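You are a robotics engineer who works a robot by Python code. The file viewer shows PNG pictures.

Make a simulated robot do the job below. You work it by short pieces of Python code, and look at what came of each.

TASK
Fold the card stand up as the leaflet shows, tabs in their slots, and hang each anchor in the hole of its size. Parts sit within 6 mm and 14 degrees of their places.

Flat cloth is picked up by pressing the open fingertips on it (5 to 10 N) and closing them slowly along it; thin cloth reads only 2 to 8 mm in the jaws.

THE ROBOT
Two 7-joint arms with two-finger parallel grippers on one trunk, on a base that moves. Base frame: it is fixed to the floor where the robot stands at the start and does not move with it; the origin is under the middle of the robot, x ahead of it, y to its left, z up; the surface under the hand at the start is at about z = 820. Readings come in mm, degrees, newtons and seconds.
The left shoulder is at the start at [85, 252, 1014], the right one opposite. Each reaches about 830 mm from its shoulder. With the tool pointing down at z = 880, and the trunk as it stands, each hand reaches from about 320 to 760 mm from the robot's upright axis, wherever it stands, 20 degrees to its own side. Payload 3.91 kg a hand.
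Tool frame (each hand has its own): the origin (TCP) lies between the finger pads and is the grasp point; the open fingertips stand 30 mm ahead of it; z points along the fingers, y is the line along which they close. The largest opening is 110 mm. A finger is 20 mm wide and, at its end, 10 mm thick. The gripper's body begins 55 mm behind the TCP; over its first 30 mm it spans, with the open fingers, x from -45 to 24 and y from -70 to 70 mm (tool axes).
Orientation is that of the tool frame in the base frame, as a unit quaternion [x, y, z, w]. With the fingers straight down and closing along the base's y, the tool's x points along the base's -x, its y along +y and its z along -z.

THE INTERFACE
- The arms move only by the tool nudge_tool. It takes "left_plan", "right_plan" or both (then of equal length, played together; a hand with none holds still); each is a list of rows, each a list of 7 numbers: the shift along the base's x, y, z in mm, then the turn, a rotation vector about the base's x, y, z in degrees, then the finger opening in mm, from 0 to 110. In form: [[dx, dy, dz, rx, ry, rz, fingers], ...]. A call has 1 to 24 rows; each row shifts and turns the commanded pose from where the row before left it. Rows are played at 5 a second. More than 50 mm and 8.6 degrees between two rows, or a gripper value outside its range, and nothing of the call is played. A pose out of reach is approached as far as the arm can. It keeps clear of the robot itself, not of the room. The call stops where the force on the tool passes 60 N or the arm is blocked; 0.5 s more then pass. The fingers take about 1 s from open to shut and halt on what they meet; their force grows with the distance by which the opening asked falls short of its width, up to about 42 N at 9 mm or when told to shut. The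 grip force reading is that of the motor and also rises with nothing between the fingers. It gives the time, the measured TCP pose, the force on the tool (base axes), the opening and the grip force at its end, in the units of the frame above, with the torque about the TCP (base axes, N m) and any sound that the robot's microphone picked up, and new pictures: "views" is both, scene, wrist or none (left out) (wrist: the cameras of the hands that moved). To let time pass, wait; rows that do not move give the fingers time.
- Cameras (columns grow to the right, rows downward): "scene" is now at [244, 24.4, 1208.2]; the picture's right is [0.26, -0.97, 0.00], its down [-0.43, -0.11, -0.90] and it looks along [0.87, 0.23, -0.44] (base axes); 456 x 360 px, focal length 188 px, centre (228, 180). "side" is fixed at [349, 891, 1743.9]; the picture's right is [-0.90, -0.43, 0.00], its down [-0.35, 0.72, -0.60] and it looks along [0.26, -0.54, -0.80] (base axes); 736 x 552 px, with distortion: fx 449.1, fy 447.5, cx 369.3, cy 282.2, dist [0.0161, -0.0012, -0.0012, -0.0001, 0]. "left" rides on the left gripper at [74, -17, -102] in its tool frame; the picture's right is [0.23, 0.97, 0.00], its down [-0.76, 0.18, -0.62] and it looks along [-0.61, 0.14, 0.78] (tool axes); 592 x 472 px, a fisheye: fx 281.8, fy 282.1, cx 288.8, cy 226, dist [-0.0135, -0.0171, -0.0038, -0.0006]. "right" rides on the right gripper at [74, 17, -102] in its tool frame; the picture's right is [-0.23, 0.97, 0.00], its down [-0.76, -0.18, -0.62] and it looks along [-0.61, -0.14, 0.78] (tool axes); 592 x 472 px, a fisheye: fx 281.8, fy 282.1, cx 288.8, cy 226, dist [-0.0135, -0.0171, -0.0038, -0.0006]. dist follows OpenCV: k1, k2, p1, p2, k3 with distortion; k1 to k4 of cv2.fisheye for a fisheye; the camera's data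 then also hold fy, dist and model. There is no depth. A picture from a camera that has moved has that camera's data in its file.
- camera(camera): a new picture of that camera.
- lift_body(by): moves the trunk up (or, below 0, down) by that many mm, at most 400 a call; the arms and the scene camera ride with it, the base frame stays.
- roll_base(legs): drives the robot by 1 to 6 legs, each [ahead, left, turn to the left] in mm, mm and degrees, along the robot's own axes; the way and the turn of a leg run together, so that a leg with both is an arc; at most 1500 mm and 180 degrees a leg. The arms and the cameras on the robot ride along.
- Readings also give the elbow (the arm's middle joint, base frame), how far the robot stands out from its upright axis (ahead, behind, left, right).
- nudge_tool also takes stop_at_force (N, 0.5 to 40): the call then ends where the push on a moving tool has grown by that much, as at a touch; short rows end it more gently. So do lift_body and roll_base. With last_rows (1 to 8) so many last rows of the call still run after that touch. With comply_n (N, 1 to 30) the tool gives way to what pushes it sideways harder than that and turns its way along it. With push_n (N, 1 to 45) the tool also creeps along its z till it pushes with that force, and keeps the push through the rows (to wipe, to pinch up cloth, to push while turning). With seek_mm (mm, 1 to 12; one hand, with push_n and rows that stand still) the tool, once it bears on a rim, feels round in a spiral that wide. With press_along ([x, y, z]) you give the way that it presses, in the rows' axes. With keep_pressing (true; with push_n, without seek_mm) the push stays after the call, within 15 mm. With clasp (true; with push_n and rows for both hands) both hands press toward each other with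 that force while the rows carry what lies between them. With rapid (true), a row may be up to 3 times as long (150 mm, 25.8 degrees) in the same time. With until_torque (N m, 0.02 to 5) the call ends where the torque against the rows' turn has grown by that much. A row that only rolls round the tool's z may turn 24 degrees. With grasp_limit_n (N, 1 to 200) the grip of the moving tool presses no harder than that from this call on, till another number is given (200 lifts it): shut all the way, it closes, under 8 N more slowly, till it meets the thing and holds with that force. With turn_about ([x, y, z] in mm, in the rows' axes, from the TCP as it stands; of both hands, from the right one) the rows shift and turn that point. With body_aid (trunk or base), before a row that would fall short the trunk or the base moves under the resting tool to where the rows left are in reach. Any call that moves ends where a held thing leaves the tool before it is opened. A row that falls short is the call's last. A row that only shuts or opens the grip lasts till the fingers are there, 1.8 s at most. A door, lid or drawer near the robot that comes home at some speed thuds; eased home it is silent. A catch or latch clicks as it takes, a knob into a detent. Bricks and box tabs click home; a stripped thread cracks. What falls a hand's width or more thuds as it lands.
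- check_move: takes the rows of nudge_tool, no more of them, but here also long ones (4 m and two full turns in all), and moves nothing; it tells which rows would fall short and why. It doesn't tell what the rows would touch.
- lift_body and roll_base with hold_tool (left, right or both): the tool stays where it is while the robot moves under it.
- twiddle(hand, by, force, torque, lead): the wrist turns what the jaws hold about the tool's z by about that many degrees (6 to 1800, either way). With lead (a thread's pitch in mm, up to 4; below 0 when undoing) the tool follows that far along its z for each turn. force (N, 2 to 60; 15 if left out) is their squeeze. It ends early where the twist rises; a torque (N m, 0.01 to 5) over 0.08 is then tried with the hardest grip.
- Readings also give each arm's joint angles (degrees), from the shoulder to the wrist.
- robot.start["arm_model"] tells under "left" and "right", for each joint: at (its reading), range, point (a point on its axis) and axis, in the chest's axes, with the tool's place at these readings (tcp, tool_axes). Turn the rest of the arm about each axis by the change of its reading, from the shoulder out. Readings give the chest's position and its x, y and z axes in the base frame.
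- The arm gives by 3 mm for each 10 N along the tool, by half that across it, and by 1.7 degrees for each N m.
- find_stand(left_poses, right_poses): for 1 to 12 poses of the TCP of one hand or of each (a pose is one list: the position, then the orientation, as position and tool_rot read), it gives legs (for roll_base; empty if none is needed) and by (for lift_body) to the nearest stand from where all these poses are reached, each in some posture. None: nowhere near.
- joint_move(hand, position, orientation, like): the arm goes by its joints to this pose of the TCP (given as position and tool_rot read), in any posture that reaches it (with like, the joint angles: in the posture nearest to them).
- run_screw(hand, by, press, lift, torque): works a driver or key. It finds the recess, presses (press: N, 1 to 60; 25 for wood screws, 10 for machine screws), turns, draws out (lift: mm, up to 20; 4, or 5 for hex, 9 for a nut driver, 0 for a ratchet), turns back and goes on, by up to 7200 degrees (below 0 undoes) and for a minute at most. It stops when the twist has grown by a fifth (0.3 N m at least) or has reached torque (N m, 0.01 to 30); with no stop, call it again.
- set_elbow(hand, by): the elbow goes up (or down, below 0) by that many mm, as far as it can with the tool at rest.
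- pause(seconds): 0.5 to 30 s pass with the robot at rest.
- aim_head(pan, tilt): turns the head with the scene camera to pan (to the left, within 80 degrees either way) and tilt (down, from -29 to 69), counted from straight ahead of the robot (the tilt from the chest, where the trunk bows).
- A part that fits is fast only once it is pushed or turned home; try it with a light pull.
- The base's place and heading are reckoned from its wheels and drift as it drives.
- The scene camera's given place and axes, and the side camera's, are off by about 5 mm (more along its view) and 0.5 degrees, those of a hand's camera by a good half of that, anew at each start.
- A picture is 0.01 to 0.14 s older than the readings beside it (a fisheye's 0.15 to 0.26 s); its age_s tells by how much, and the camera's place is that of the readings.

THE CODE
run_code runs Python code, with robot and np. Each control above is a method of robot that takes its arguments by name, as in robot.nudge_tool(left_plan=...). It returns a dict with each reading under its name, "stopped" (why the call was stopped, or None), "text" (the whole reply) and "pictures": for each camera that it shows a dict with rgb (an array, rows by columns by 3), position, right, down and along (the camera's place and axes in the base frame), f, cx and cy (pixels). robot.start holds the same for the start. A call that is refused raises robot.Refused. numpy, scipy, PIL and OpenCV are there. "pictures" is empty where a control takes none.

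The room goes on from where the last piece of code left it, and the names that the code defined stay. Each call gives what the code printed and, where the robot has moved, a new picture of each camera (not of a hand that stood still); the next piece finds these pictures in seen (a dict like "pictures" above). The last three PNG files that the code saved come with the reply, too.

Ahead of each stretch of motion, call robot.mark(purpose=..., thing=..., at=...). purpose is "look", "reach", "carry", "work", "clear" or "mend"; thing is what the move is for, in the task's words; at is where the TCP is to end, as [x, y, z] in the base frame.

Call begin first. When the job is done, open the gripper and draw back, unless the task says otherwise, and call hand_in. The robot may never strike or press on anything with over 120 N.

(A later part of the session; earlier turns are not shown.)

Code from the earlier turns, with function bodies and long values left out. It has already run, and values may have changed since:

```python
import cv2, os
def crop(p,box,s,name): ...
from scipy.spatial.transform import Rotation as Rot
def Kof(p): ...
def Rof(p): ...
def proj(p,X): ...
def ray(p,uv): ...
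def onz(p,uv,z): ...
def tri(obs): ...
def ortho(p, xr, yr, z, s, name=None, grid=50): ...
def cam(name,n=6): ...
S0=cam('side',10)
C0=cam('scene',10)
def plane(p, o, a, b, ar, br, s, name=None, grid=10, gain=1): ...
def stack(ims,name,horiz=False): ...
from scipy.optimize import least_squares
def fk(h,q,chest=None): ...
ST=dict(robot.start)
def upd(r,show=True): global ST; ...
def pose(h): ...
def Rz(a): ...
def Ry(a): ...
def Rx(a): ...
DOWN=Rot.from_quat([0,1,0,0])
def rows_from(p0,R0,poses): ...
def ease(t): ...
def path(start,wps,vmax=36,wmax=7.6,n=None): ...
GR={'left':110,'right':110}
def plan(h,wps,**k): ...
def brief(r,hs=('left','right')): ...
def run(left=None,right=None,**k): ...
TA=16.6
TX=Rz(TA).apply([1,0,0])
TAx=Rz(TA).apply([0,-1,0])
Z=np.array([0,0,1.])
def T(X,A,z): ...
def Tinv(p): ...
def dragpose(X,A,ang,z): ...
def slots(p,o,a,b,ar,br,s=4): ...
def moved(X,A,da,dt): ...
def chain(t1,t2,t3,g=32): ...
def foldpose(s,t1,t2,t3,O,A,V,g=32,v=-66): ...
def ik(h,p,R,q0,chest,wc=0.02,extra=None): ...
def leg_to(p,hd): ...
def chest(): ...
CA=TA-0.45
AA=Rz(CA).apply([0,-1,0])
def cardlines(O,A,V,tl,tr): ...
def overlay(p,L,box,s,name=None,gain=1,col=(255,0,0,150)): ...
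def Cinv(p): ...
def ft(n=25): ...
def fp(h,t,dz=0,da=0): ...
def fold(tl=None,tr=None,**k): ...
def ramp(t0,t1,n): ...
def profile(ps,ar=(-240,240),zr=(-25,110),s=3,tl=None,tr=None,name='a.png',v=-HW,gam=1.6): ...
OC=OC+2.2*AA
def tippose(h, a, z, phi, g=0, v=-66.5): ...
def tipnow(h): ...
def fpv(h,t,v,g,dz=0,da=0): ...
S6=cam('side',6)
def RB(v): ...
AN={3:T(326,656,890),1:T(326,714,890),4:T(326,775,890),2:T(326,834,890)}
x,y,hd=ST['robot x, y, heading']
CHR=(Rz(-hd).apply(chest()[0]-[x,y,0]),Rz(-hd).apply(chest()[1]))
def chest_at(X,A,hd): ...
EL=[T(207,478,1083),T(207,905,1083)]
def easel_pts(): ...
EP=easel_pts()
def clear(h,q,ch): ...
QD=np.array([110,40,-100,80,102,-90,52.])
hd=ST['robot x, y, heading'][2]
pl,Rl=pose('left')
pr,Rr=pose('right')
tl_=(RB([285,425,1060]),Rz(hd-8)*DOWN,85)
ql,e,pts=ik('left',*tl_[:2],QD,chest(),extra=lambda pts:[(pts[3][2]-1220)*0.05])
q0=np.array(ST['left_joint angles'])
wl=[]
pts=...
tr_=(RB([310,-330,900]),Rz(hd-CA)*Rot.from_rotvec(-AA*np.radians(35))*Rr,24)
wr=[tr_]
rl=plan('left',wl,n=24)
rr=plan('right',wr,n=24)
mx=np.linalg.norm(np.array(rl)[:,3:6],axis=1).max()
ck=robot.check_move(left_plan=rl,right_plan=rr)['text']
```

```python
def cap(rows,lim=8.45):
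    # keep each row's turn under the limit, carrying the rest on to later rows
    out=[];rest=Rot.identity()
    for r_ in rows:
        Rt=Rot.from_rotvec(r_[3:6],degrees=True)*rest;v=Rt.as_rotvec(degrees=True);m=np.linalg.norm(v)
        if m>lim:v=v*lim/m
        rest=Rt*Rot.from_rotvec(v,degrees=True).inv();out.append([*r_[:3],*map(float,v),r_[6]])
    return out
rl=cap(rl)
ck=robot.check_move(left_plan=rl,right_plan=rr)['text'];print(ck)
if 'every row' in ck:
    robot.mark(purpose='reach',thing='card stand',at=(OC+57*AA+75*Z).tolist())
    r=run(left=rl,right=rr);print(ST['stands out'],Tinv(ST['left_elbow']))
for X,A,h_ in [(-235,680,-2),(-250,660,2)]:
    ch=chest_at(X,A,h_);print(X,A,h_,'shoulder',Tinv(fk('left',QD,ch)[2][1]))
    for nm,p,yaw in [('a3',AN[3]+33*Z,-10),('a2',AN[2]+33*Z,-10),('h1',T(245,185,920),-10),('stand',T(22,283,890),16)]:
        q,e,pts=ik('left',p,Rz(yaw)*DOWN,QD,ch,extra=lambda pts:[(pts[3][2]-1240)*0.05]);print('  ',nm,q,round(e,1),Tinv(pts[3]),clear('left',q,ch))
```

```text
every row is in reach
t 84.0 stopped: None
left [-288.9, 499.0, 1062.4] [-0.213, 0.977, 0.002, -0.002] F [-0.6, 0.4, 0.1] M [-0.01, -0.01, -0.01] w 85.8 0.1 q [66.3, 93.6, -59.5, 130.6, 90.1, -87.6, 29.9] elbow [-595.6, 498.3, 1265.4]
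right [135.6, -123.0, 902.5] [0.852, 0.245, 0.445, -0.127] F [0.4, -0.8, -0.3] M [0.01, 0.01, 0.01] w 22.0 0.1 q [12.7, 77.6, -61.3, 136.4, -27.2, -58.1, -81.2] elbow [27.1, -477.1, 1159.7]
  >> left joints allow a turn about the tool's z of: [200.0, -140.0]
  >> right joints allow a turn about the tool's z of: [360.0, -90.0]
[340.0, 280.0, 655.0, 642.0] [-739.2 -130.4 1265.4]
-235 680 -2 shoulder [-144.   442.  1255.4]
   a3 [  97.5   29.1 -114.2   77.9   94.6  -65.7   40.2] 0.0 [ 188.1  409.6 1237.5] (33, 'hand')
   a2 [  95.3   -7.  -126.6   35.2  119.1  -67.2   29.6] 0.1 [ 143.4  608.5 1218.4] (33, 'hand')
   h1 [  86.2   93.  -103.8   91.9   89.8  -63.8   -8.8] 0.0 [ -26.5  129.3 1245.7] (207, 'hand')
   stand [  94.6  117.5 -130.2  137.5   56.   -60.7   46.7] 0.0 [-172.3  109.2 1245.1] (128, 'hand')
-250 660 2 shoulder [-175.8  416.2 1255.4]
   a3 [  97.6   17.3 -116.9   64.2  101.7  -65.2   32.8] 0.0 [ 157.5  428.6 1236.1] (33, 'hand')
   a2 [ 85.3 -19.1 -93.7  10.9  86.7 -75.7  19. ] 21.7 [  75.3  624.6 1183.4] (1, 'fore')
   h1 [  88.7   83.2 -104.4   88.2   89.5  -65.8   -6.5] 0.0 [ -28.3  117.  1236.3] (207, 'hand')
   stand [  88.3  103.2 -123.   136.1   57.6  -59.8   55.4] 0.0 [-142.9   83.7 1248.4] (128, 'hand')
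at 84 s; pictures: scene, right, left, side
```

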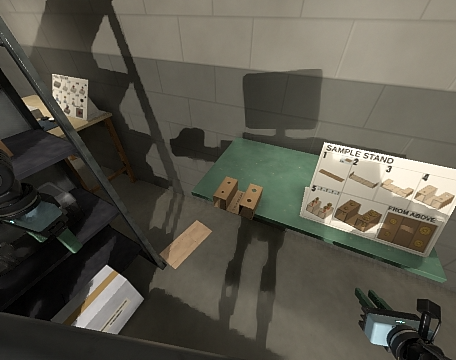

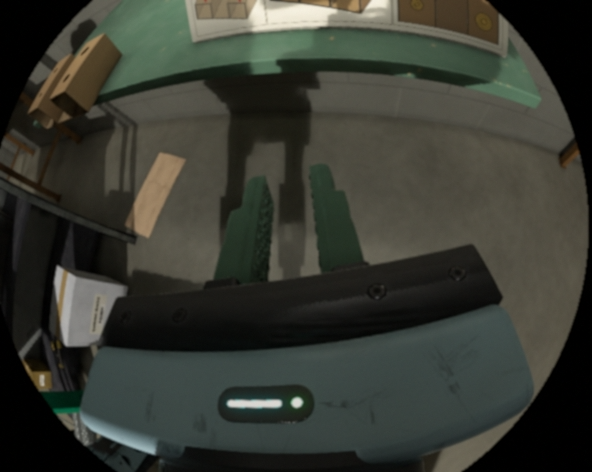

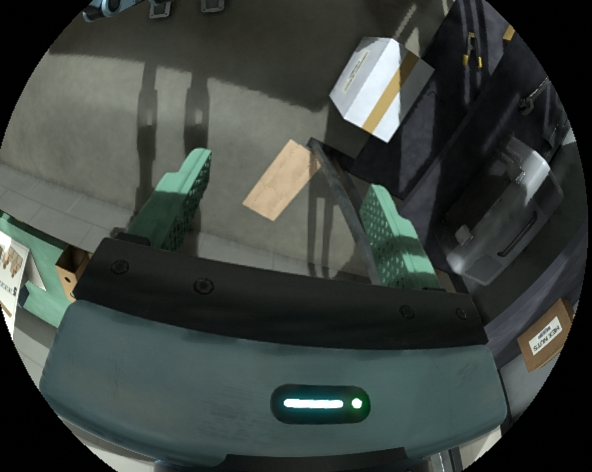

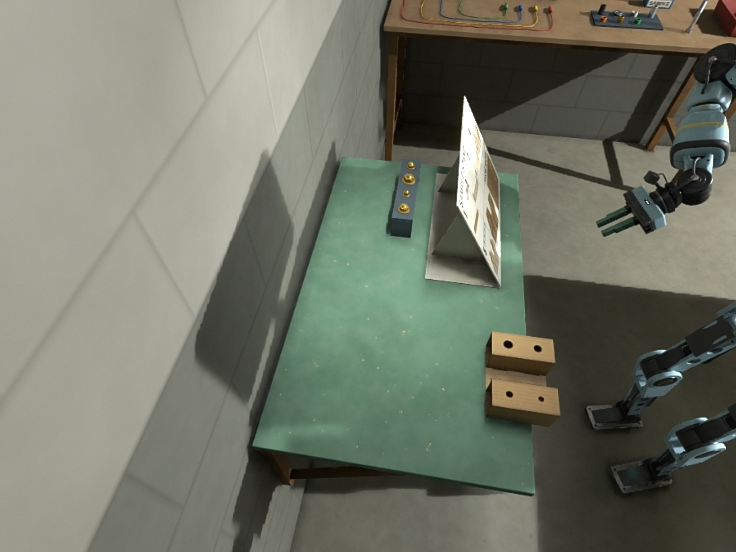

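```python
lg=leg_to(T(-335,650,0),4);print(lg)
robot.mark(purpose='reach',thing='card stand',at=(OC+57*AA+75*Z).tolist())
r=upd(robot.roll_base(legs=[lg]),False);brief(r,['left']);print(ST['robot x, y, heading'],Tinv(pose('left')[0]))
L7=cam('left',3);S7=cam('side',4)
stack([plane(q,T(0,0,886.7),TAx,TX,(80,400),(-80,140),3) for q in (L7,S7)],'a.png')
```

```text
[263.42637836365327, -217.63447510399413, -28.5]
t 86.7 stopped: None
left [270.8, 309.4, 1060.8] [0.03, 1.0, 0.002, -0.001] F [0.2, -0.3, -0.7] M [-0.02, -0.02, -0.02] w 85.8 0.0 q [66.2, 93.5, -59.6, 130.6, 90.0, -87.6, 30.0] elbow [1.0, 449.9, 1266.9]
[21.0, -133.0, 4.1] [  37.2  298.1 1060.8]
at 87 s; pictures: scene, right, left, side, a.png
```

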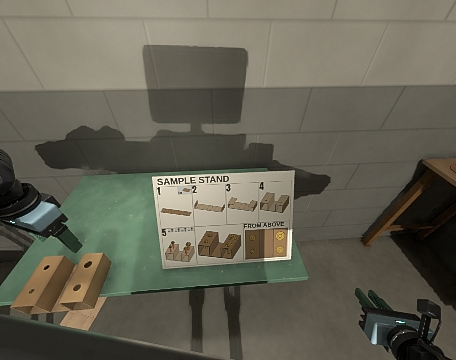

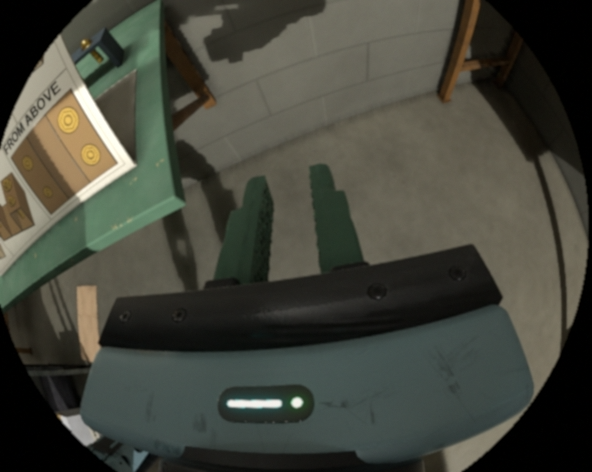

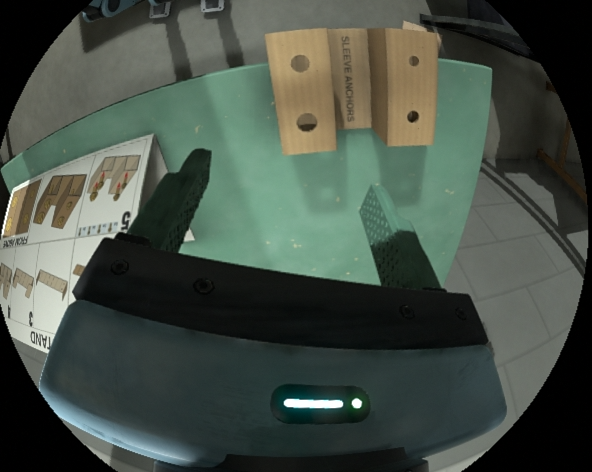

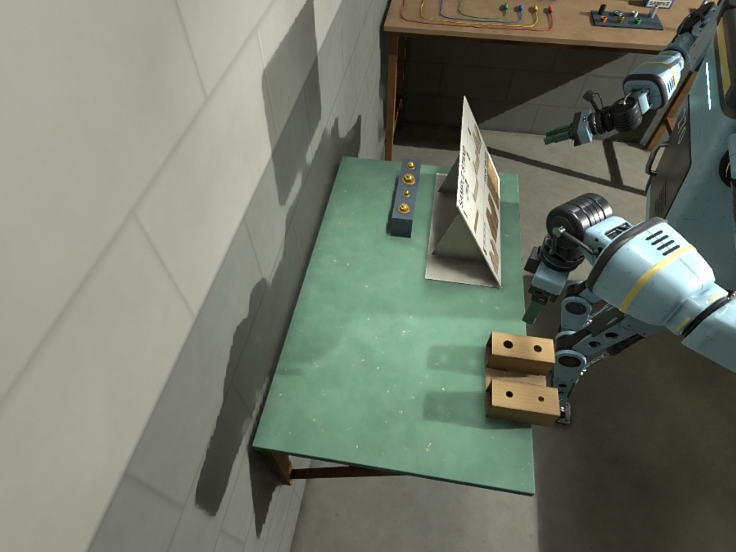

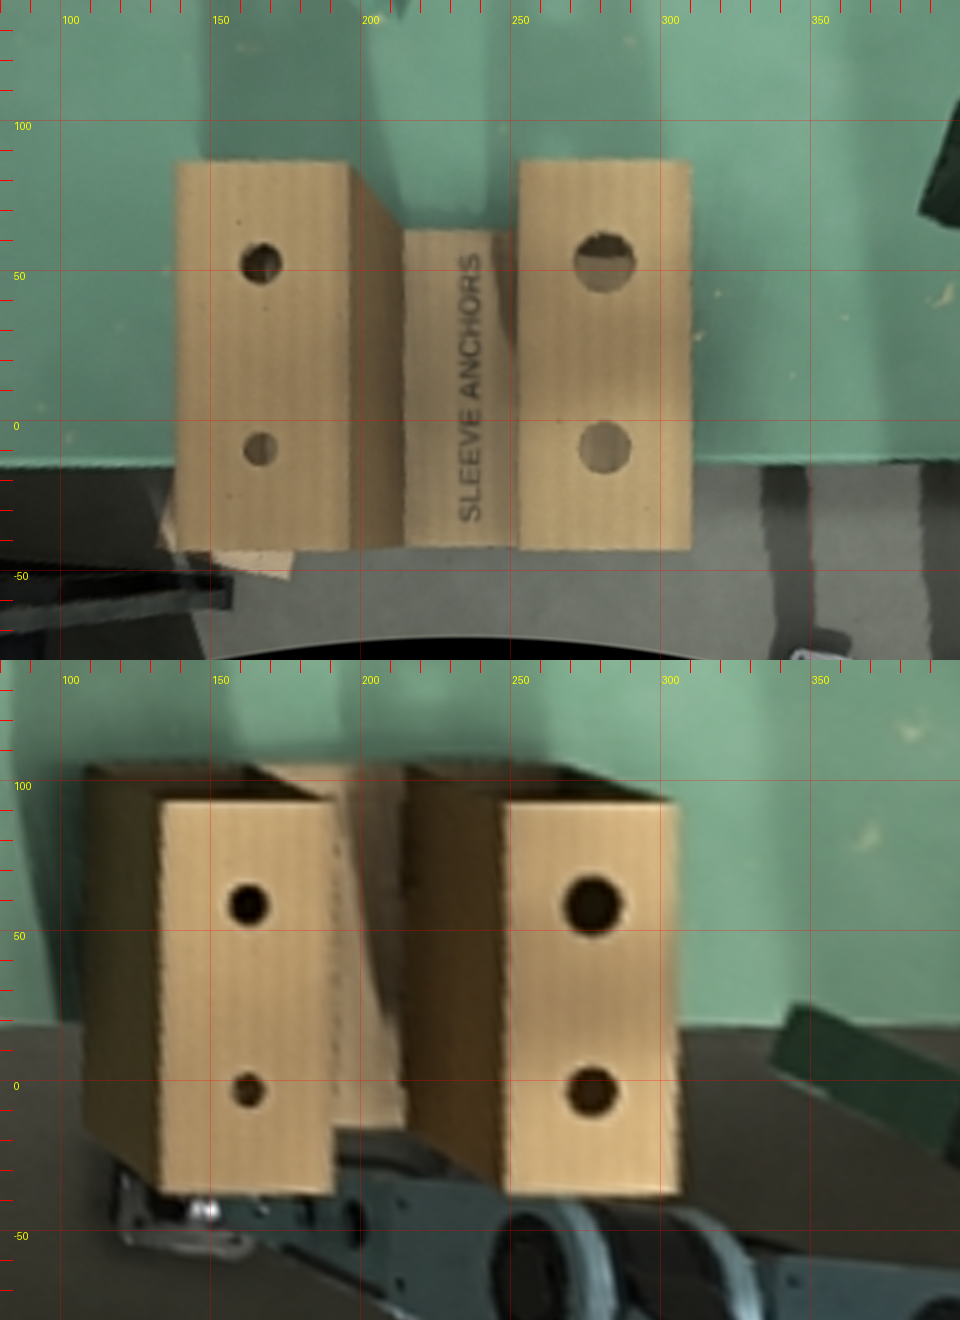

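```python
Rg=Rz(TA+0.2)*DOWN;pg=T(22,281.5,899)
ang=22;pp=T(274,243,899)+Rz(ang).apply([0,-57.2,0]);Rp=Rz(ang)*DOWN
w=[(pg+45*Z,Rg,82),(pg,Rg,80)]
ck=robot.check_move(left_plan=rows_from(*pose('left'),w+[(pg+12*Z,Rg,0),(pp+12*Z,Rp,0),(pp,Rp,0)]))['text'];print(ck)
if 'every row' in ck:
    robot.mark(purpose='reach',thing='card stand',at=pg.tolist())
    r=run(left=plan('left',w,vmax=26));print(Tinv(pose('left')[0]))
    if not r['stopped']: r=run(left=[[0,0,0,0,0,0,0]]*2,grasp_limit_n=7)
```

```text
every row is in reach
t 88.9 stopped: None
left [251.8, 318.7, 897.7] [-0.147, 0.989, 0.001, -0.001] F [-0.1, -0.5, -0.3] M [0.02, 0.0, 0.0] w 79.9 0.3 q [49.9, 89.1, -74.2, 123.8, 69.6, -63.9, 52.2] elbow [12.8, 453.0, 1234.8]
  >> left joints allow a turn about the tool's z of: [220.0, -120.0]
[ 21.6 283.8 897.7]
t 91.4 stopped: None
left [252.0, 319.1, 897.8] [-0.147, 0.989, 0.001, -0.001] F [1.0, 0.1, 1.1] M [-0.03, 0.01, -0.01] w 58.2 8.6 q [49.8, 89.1, -74.1, 123.8, 69.6, -63.9, 52.2] elbow [17.7, 452.8, 1235.6]
  >> left joints allow a turn about the tool's z of: [220.0, -120.0]
at 91 s; pictures: scene, left, side
```

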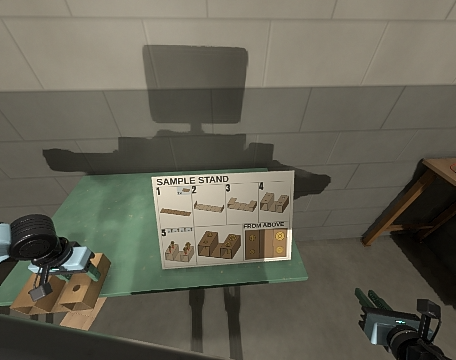

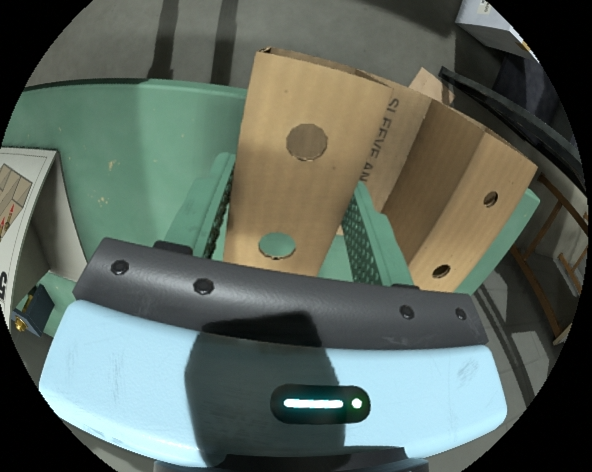

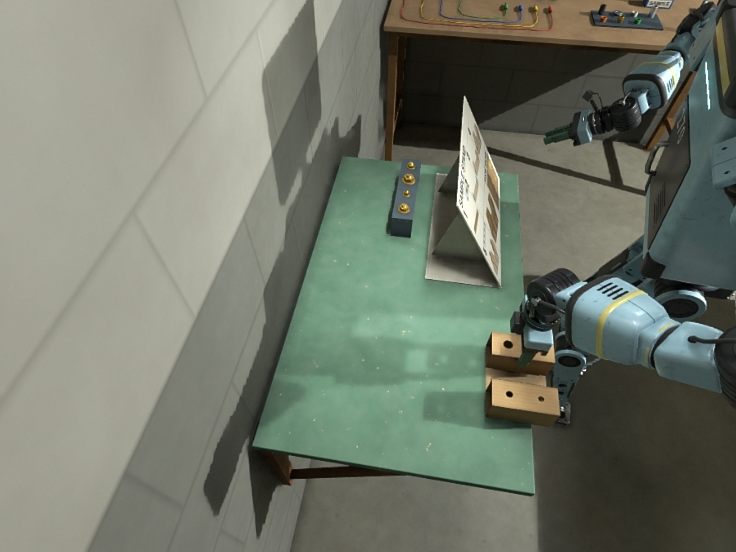

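```python
CAL=[]
def snap(n=3):
    p=cam('left',n);p['tcp']=pose('left');p['w']=ST['left_grip_width'];return p
L7['tcp']=(np.array([270.8,309.4,1060.8]),Rot.from_quat([0.03,1.0,0.002,-0.001]))
LG=snap()
p,R=pose('left');pp[2]=p[2]
robot.mark(purpose='carry',thing='card stand',at=pp.tolist())
r=run(left=plan('left',[(p+12*Z+6*TX,R,0),(pp+13*Z-12*TX,Rp,0),(pp+4*Z,Rp,0)],vmax=28))
r=run(left=[[0,0,-1.5,0,0,0,0]]*5,stop_at_force=2.0)
print(Tinv(pose('left')[0]));LG2=snap()
```

```text
t 94.5 stopped: None
left [505.9, 376.7, 902.7] [-0.188, 0.982, 0.002, 0.0] F [0.6, -0.4, -0.5] M [-0.01, -0.01, -0.01] w 58.3 8.1 q [69.1, 50.6, -67.4, 62.0, 74.1, -80.7, 26.6] elbow [203.2, 375.3, 1150.2]
  >> left joints allow a turn about the tool's z of: [200.0, -150.0]
t 95.9 stopped: stopped in row 5 (left hand): the force on the tool changed by as much as was asked; the commanded pose now lies on the row's line, as far along as the tool got
left [503.7, 377.6, 898.6] [-0.188, 0.982, 0.002, -0.001] F [0.3, -1.1, 0.3] M [0.05, -0.02, -0.04] w 58.3 8.5 q [68.7, 50.5, -67.3, 61.6, 74.0, -80.3, 26.2] elbow [201.9, 372.6, 1149.6]
  >> left joints allow a turn about the tool's z of: [200.0, -150.0]
  >> stopped in row 5 (left hand): the force on the tool changed by as much as was asked; the commanded pose now lies on the row's line, as far along as the tool got
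[279.8 299.3 898.6]
at 96 s; pictures: scene, left, side
```

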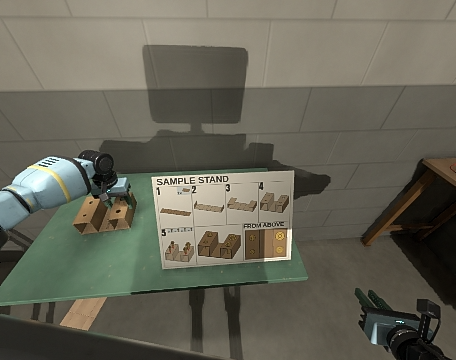

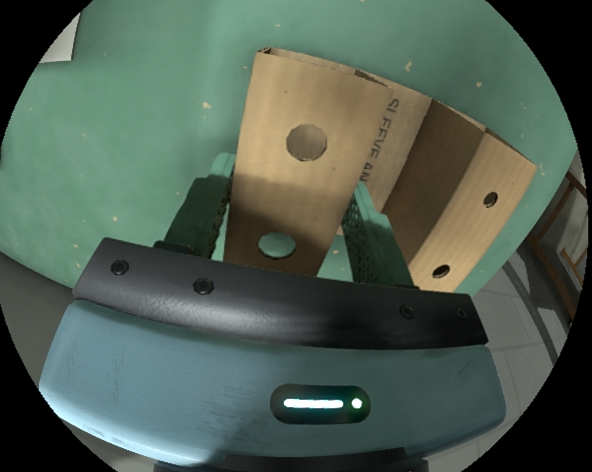

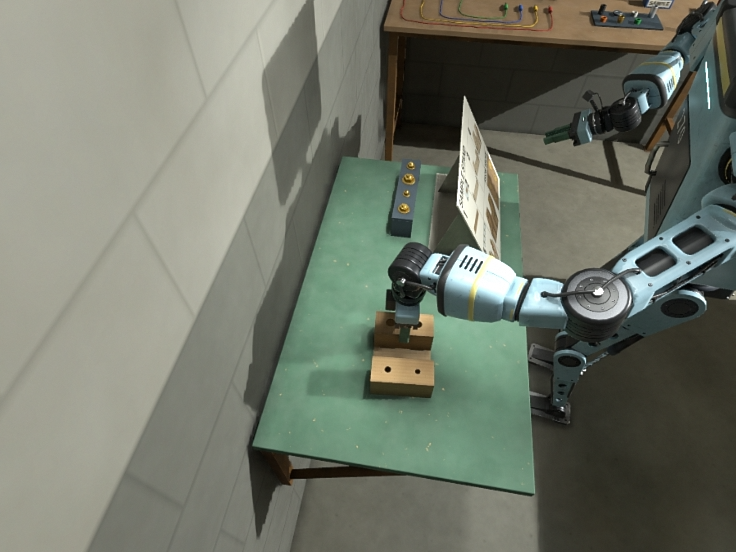

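```python
p,R=pose('left');tg=(T(215,270,1010),Rz(5)*DOWN,50)
robot.mark(purpose='clear',thing='card stand',at=tg[0].tolist())
r=run(left=[[0,0,0,0,0,0,76]])
r=run(left=plan('left',[(p+35*Z,R,76),tg],vmax=28))
LA=snap()
lg=leg_to(T(-225,725,0),-5);print(lg)
robot.mark(purpose='reach',thing='anchor',at=(AN[3]+33*Z).tolist())
r=upd(robot.roll_base(legs=[lg]),False);brief(r,['left']);print(ST['robot x, y, heading'],Tinv(pose('left')[0]),Tinv(ST['left_elbow']),clear('left',ST['left_joint angles'],chest()))
LB=snap();S7=cam('side',8)
stack([plane(q,T(0,0,890),TAx,TX,(120,900),(180,400),1.9) for q in (LA,LB,S7)],'a.png')
```

```text
t 96.5 stopped: None
left [503.6, 377.8, 898.6] [-0.188, 0.982, 0.002, -0.001] F [0.1, 0.1, 0.0] M [0.0, 0.01, 0.01] w 76.1 0.2 q [68.7, 50.5, -67.4, 61.6, 74.0, -80.3, 26.3] elbow [201.9, 372.6, 1149.6]
  >> left joints allow a turn about the tool's z of: [200.0, -150.0]
t 98.6 stopped: None
left [434.4, 386.5, 1010.8] [-0.043, 0.999, -0.003, 0.001] F [0.0, -1.1, 0.2] M [0.01, -0.03, -0.01] w 52.3 0.2 q [71.0, 68.3, -62.3, 87.8, 80.3, -91.2, 17.8] elbow [127.6, 424.8, 1200.1]
  >> left joints allow a turn about the tool's z of: [190.0, -150.0]
[117.83914291055903, -38.99168774629929, -9.4]
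t 100.2 stopped: None
left [631.4, 273.3, 1011.9] [0.037, 0.999, -0.004, 0.003] F [-0.3, -0.9, -0.1] M [0.03, 0.02, -0.02] w 48.9 0.1 q [70.9, 68.3, -62.2, 87.8, 80.3, -90.9, 17.8] elbow [336.1, 362.1, 1197.5]
[141.6, -175.5, -5.1] [ 372.4  435.8 1011.9] [ 114.8  266.3 1197.5] (78, 'hand')
at 100 s; pictures: scene, right, left, side, a.png
```

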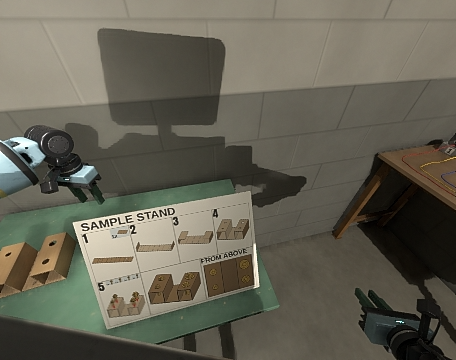

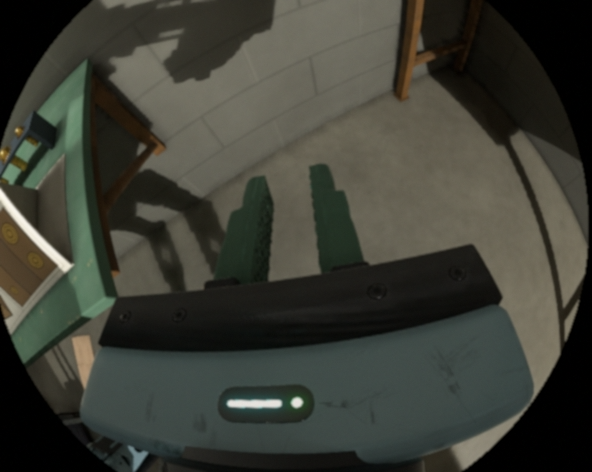

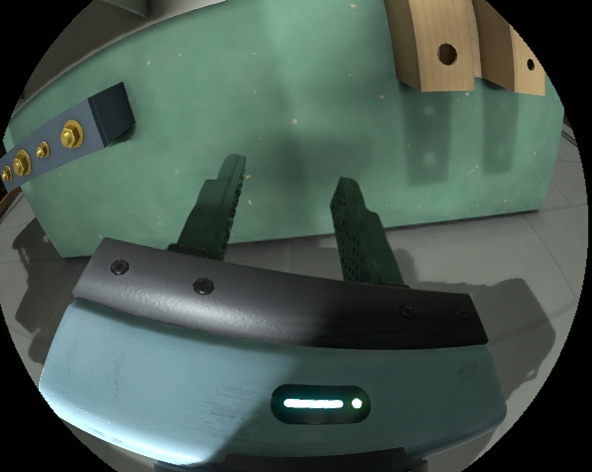

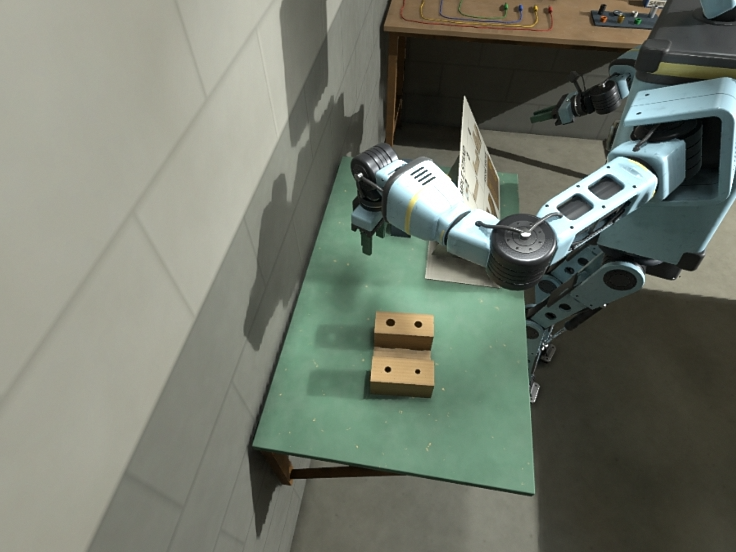

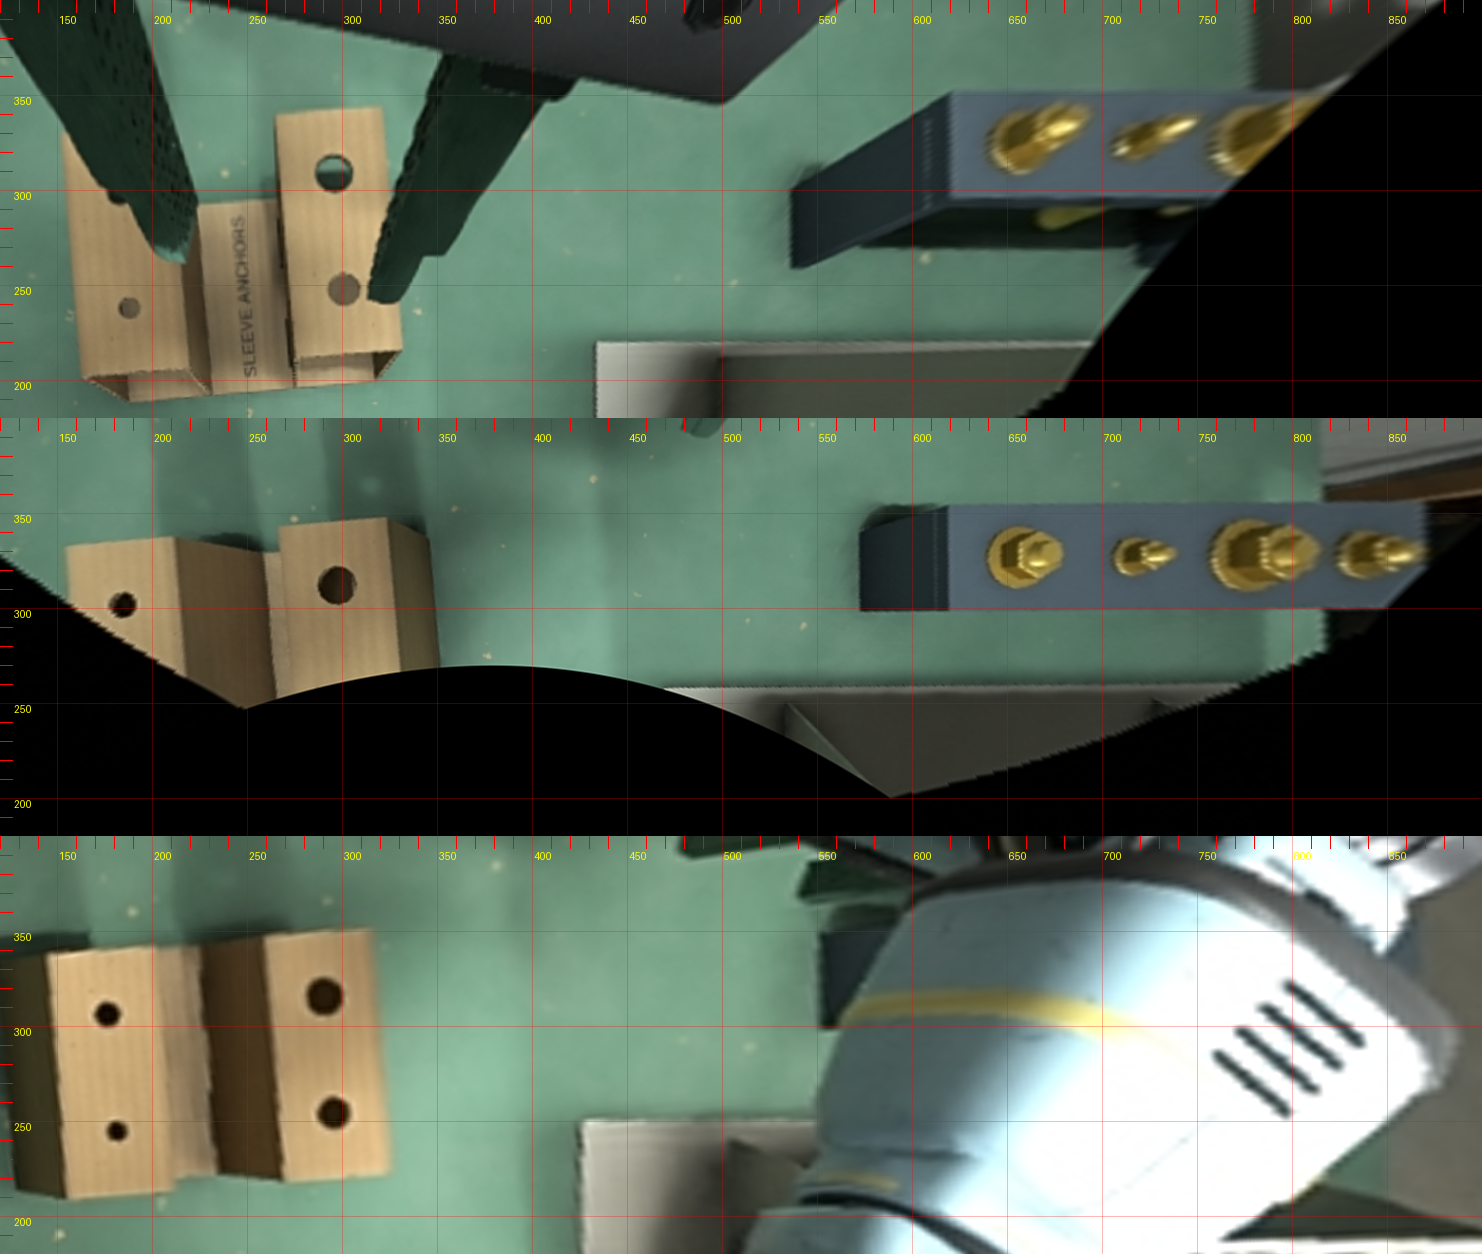

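```python
def jac(h,q,ch):
    p,R,_=fk(h,q,ch);J=np.zeros((6,7))
    for i in range(7):
        d=np.array(q,float);d[i]+=0.01;p2,R2,_=fk(h,d,ch)
        J[:,i]=np.r_[p2-p,Rot.from_matrix(R2@R.T).as_rotvec()*300]/0.01
    return p,R,J
def simq(h,q,poses,ch):
    q=np.array(q,float);out=[]
    for pt,Rt,_ in poses:
        for it in range(2):
            p,R,J=jac(h,q,ch);q=q+np.linalg.pinv(J)@np.r_[pt-p,(Rt*Rot.from_matrix(R).inv()).as_rotvec()*300]
        out.append(q.copy())
    return out
chx=chest_at(*Tinv([21,-133,0])[:2],4.1);q0=[49.8,89.1,-74.1,123.8,69.6,-63.9,52.2]
p,R,_=fk('left',q0,chx)
print(simq('left',q0,path((p,Rot.from_matrix(R),0),[(np.array([505.9,376.7,902.7]),Rz(21.7)*DOWN,0)],n=20),chx)[-1],'was [69.1 50.6 -67.4 62.0 74.1 -80.7 26.6]')
AN={3:T(327,655,890),1:T(327.5,715.5,890),4:T(328,776,890),2:T(328,837,890)}
for k in (3,2):
    ps=path((*pose('left'),0),[(AN[k]+85*Z,Rz(-20)*DOWN,0),(AN[k]+36*Z,Rz(-20)*DOWN,0)],n=16)
    for q in simq('left',ST['left_joint angles'],ps,chest())[3::4]:print(k,q,Tinv(fk('left',q,chest())[2][3]),clear('left',q,chest()))
crop(LB,(0,100,110,200),10,'a.png')
crop(cam('right',6),(0,100,70,200),10,'b.png')
```

```text
[ 69.   51.  -67.7  62.6  74.5 -80.5  27.1] was [69.1 50.6 -67.4 62.0 74.1 -80.7 26.6]
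3 [ 72.3  61.9 -63.2  93.   78.3 -93.3  25.4] [ 134.7  295.  1186.7] (51, 'hand')
3 [ 73.9  49.2 -66.1  94.2  74.5 -95.4  32.1] [ 167.5  358.4 1166.2] (28, 'hand')
3 [ 73.1  43.9 -68.4  92.   72.  -93.7  29.1] [ 174.9  386.7 1153.1] (19, 'hand')
3 [ 69.3  42.7 -70.3  88.9  69.  -88.6  27.8] [ 169.3  390.4 1134.5] (5, 'fore')
2 [ 74.2  54.4 -64.2  91.4  76.3 -95.3  30.9] [ 156.8  331.6 1177.5] (52, 'hand')
2 [ 79.1  27.8 -69.1  78.6  70.8 -97.1  38.3] [ 196.1  481.  1162.3] (12, 'elbow')
2 [ 80.4  14.4 -72.1  64.6  68.4 -93.9  32.8] [ 189.1  559.6 1160.6] (12, 'elbow')
2 [ 76.6  12.6 -74.   59.9  66.1 -88.2  29.7] [ 179.7  567.3 1137.9] (-7, 'elbow')
at 100 s; pictures: a.png, b.png
```

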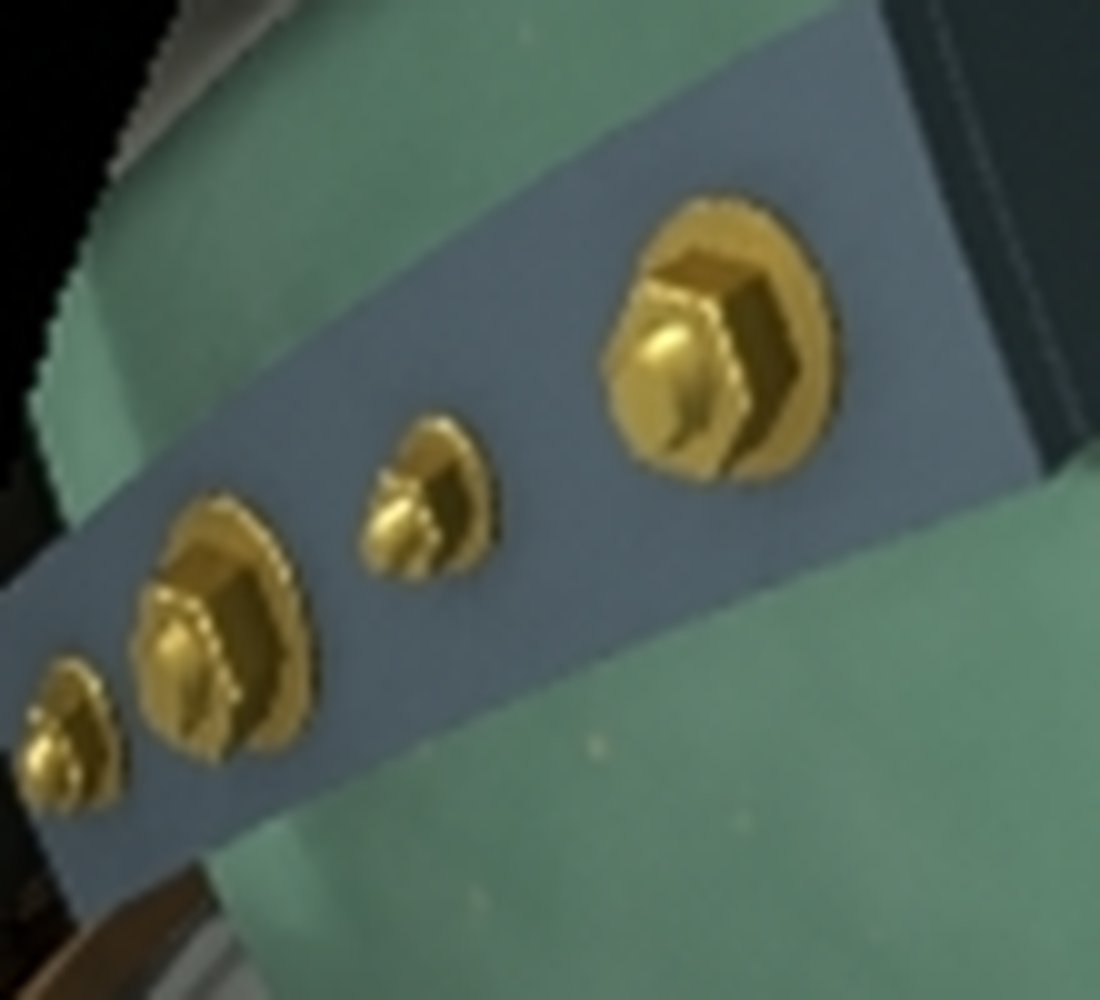

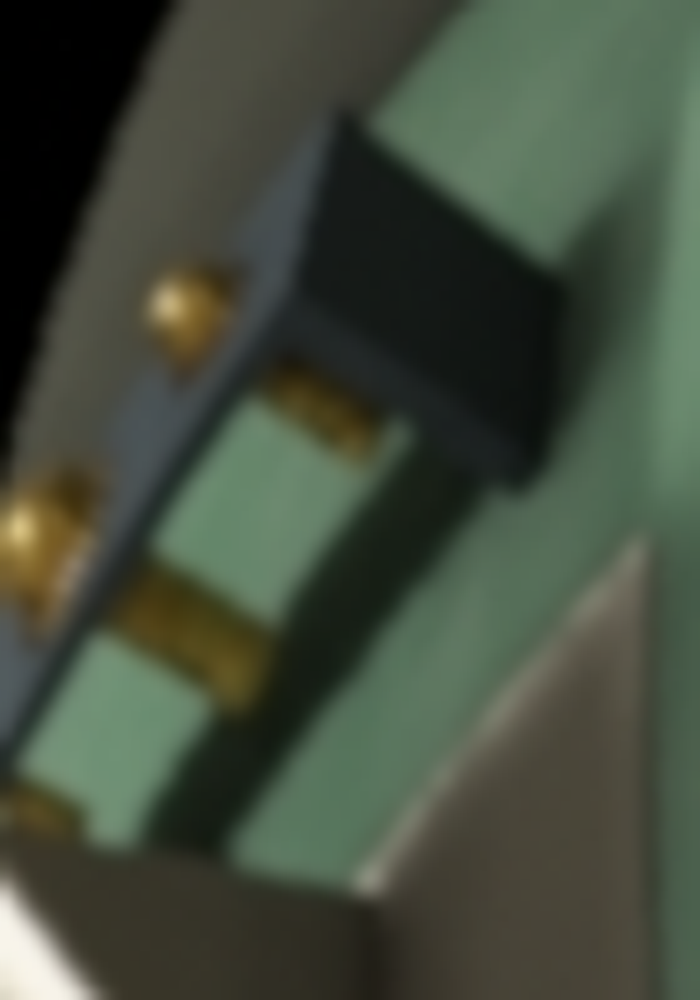

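```python
RA=Rz(TA-60)*DOWN
HO={1:T(241,187,886.7),2:T(302.5,182,886.7),3:T(251,301.5,886.7),4:T(312.3,296,886.7)}
for up in (90,120):
    q,e,pts=ik('left',*pose('left'),np.array(ST['left_joint angles']),chest(),wc=0.0,extra=lambda pts:[(pts[3][2]-1197-up)*0.2]);print('up',up,q)
    cur=(*pose('left'),0)
    for k in (3,1,4,2):
        ps=path(cur,[(AN[k]+85*Z,RA,0),(AN[k]+34*Z,RA,0)],n=14);qs=simq('left',q,ps,chest());q=qs[-1]
        print(k,q,Tinv(fk('left',q,chest())[2][3]),min(clear('left',x,chest()) for x in qs))
        ps=path(ps[-1],[(AN[k]+125*Z,RA,0),(HO[k]+125*Z,RA,0),(HO[k]+34*Z,RA,0),(HO[k]+90*Z,RA,0)],n=18);qs=simq('left',q,ps,chest());q=qs[-1];cur=ps[-1]
        print('   back',q,min(clear('left',x,chest()) for x in qs))
```

```text
up 90 [ 117.3   67.4 -124.6   87.8   98.4  -72.7   17.8]
3 [ 103.2   39.8 -122.    88.7   94.8  -61.     8.4] [ 199.8  415.  1260.6] (33, 'hand')
   back [ 126.5  100.7 -128.6  106.5   82.   -80.8  -30.2] (-8, 'hand')
1 [ 104.3   29.1 -125.1   81.9  100.8  -59.     9.9] [ 208.6  475.5 1267.4] (0, 'hand')
   back [ 138.   111.3 -128.8   92.7   76.7  -89.3  -52.2] (2, 'hand')
4 [ 106.3   16.6 -131.8   72.6  112.2  -55.6    7.9] [ 204.5  545.7 1278.3] (0, 'hand')
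   back [ 150.3   87.2 -159.2   92.    91.7  -72.5  -35.2] (29, 'hand')
2 [ 103.7    6.  -132.4   59.7  119.1  -58.     4.8] [ 190.2  605.3 1264.3] (30, 'hand')
   back [ 163.8  103.  -154.8   77.7   78.5  -87.4  -55.9] (24, 'hand')
up 120 [ 128.2   63.1 -141.5   87.8  105.5  -66.1   16.3]
3 [ 110.1   35.5 -133.8   88.7  102.5  -53.7    7.1] [ 202.1  434.8 1290.5] (33, 'hand')
   back [ 147.9  105.9 -143.6  106.5   77.   -88.3  -31.6] (-8, 'hand')
1 [ 111.1   23.6 -138.2   81.9  112.1  -50.5    6.9] [ 206.1  501.8 1300.6] (-1, 'hand')
   back [ 149.2  115.1 -133.1   92.7   71.   -95.4  -54. ] (2, 'hand')
4 [ 87.4  24.6 -96.6  72.6  83.5 -76.3  11. ] [ 202.9  504.3 1190.1] (-54, 'fore')
   back [ 92.3  88.9 -98.6  92.   89.4 -75.1 -35.1] (29, 'hand')
2 [ 87.6  13.4 -96.9  59.7  85.4 -76.5   9.1] [ 194.   569.  1188.1] (30, 'hand')
   back [  94.    93.8 -101.6   77.6   93.9  -74.3  -55.1] (24, 'hand')
at 100 s; pictures: none, as the robot has not moved
```

```python
robot.mark(purpose='reach',thing='anchor (second largest)',at=(AN[3]+34*Z).tolist())
r=upd(robot.set_elbow(hand='left',by=85),False);brief(r,['left'])
def go(wps,need=22,vmax=36,**k):
    ps=path((*pose('left'),GR['left']),wps,vmax=vmax);qs=simq('left',ST['left_joint angles'],ps,chest())
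    c=min(clear('left',x,chest()) for x in qs);print('rows',len(ps),'min clearance',c,'end',qs[-1])
    rows=rows_from(*pose('left'),ps)
    ck=robot.check_move(left_plan=rows[:24])['text']
    if c[0]<need or 'every row' not in ck: print('NOT MOVED',ck);return None
    r=run(left=rows,**k);print('at',Tinv(pose('left')[0]),'aim',Tinv(wps[-1][0]),'clear',clear('left',ST['left_joint angles'],chest()))
    return r
r=go([(T(360,580,985),Rz(-32)*DOWN,44),(AN[3]+68*Z,RA,42)])
LH=snap();plane(LH,T(0,0,892),TAx,TX,(600,880),(280,380),5,'a.png')
```

```text
t 102.3 stopped: None
left [631.0, 273.5, 1012.4] [0.037, 0.999, -0.004, 0.003] F [-0.1, 0.2, -0.6] M [-0.03, -0.02, 0.03] w 48.9 0.0 q [114.0, 68.1, -119.8, 88.0, 96.6, -74.2, 18.3] elbow [344.5, 362.4, 1280.0]
rows 9 min clearance (38, 'hand') end [ 105.    42.  -117.8   91.1   94.6  -66.4    8.7]
t 104.5 stopped: None
left [651.3, 51.8, 955.9] [0.37, 0.929, -0.001, 0.001] F [-0.1, -0.7, -0.3] M [0.0, 0.0, 0.02] w 44.0 0.0 q [104.8, 41.8, -118.2, 90.7, 94.8, -65.8, 8.3] elbow [453.6, 255.0, 1271.6]
  >> left joints allow a turn about the tool's z of: [180.0, -170.0]
at [328.2 653.7 955.9] aim [327. 655. 958.] clear (40, 'hand')
at 104 s; pictures: scene, left, side, a.png
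```

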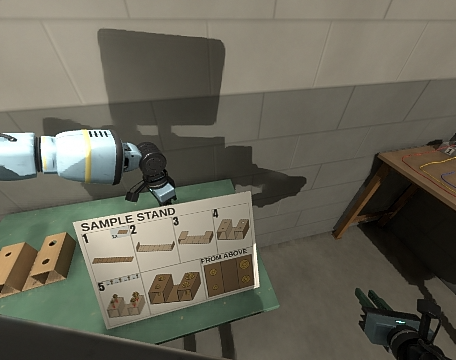

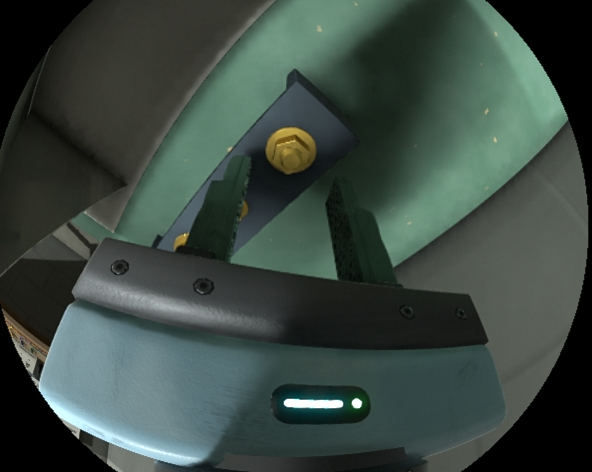

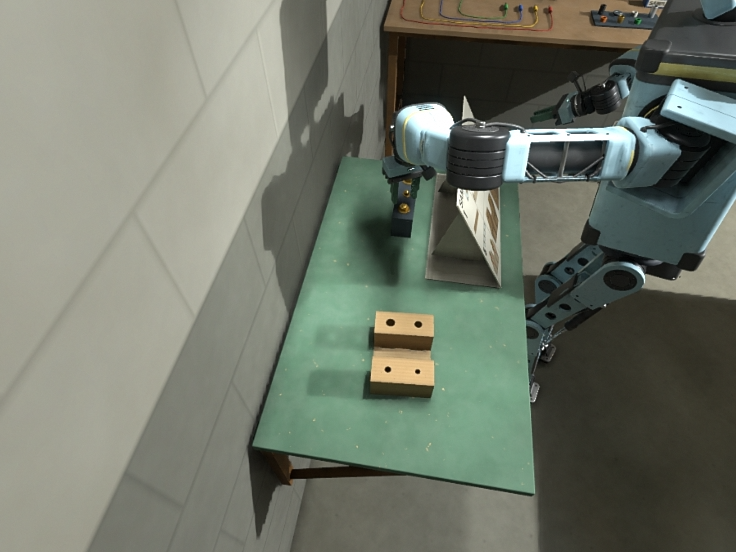

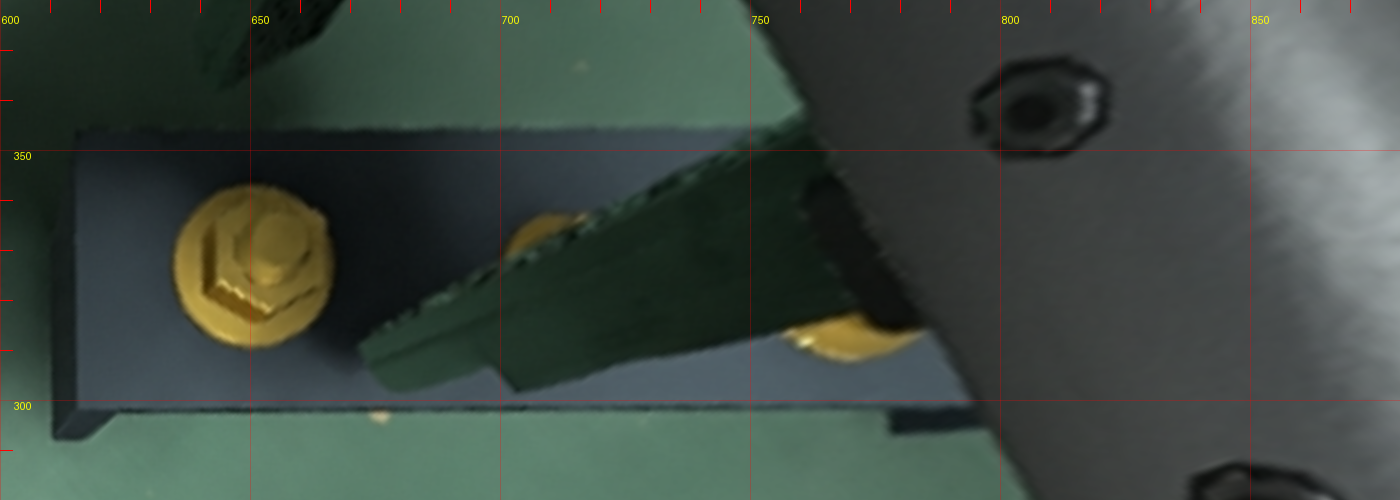

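```python
def yellow_circle(p,c,z,rad,s=8,name=None):
    im=np.array(plane(p,np.r_[c[:2],z],TAx,TX,(-30,30),(-30,30),s,grid=0)).astype(float)
    m=(cv2.GaussianBlur(im[...,0]-im[...,2],(0,0),1.5)>22).astype(np.uint8)
    cs,_=cv2.findContours(m,cv2.RETR_EXTERNAL,cv2.CHAIN_APPROX_NONE);pts=max(cs,key=cv2.contourArea)[:,0]/s
    pts=np.c_[pts[:,0]-30,30-pts[:,1]]
    f=least_squares(lambda x:np.hypot(pts[:,0]-x[0],pts[:,1]-x[1])-x[2],[*pts.mean(0),rad],loss='cauchy',f_scale=0.2).x
    return np.r_[c[:2],z]+f[0]*TAx+f[1]*TX,f[2]
obs=[]
for p in (LB,LH):
    c,r_=yellow_circle(p,AN[3],892,16);print(Tinv(c),r_);obs.append((p,proj(p,c)[0]))
X,e=tri(obs);print(Tinv(X),e)
print('rack corner',Tinv(tri([(LB,(104,147.3)),(LH,(355,141))])[0]),Tinv(tri([(LB,(87.3,97.5)),(LH,(296.5,81.5))])[0]))
p,R=LH['tcp'];w=LH['w']/2
Ls=[]
for sy in (-1,1):
    for a,b in [([10,0,30],[-10,0,30]),([10,0,30],[10,0,-30]),([-10,0,30],[-10,0,-30]),([10,0,30],[10,10,30])]:
        f=lambda v:p+R.apply([v[0],sy*(w+v[1]),v[2]]);Ls.append((f(a),f(b)))
overlay(LH,Ls,(190,120,400,270),6,'a.png',gain=2.2)
p,R=LG2['tcp'];plane(LG2,p+R.apply([0,0,11.3]),R.apply([0,-1,0]),R.apply([-1,0,0]),(-150,50),(-80,70),6,'b.png')
```

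```text
[326.5 653.5 892. ] 16.298909941438207
[326.6 650.4 892. ] 16.2319220482051
[325.8 649.3 895.9] [0.2923718327289209, 0.2923718327290138]
rack corner [352.9 617.4 891.2] [298.5 615.4 893.6]
at 104 s; pictures: a.png, b.png
```

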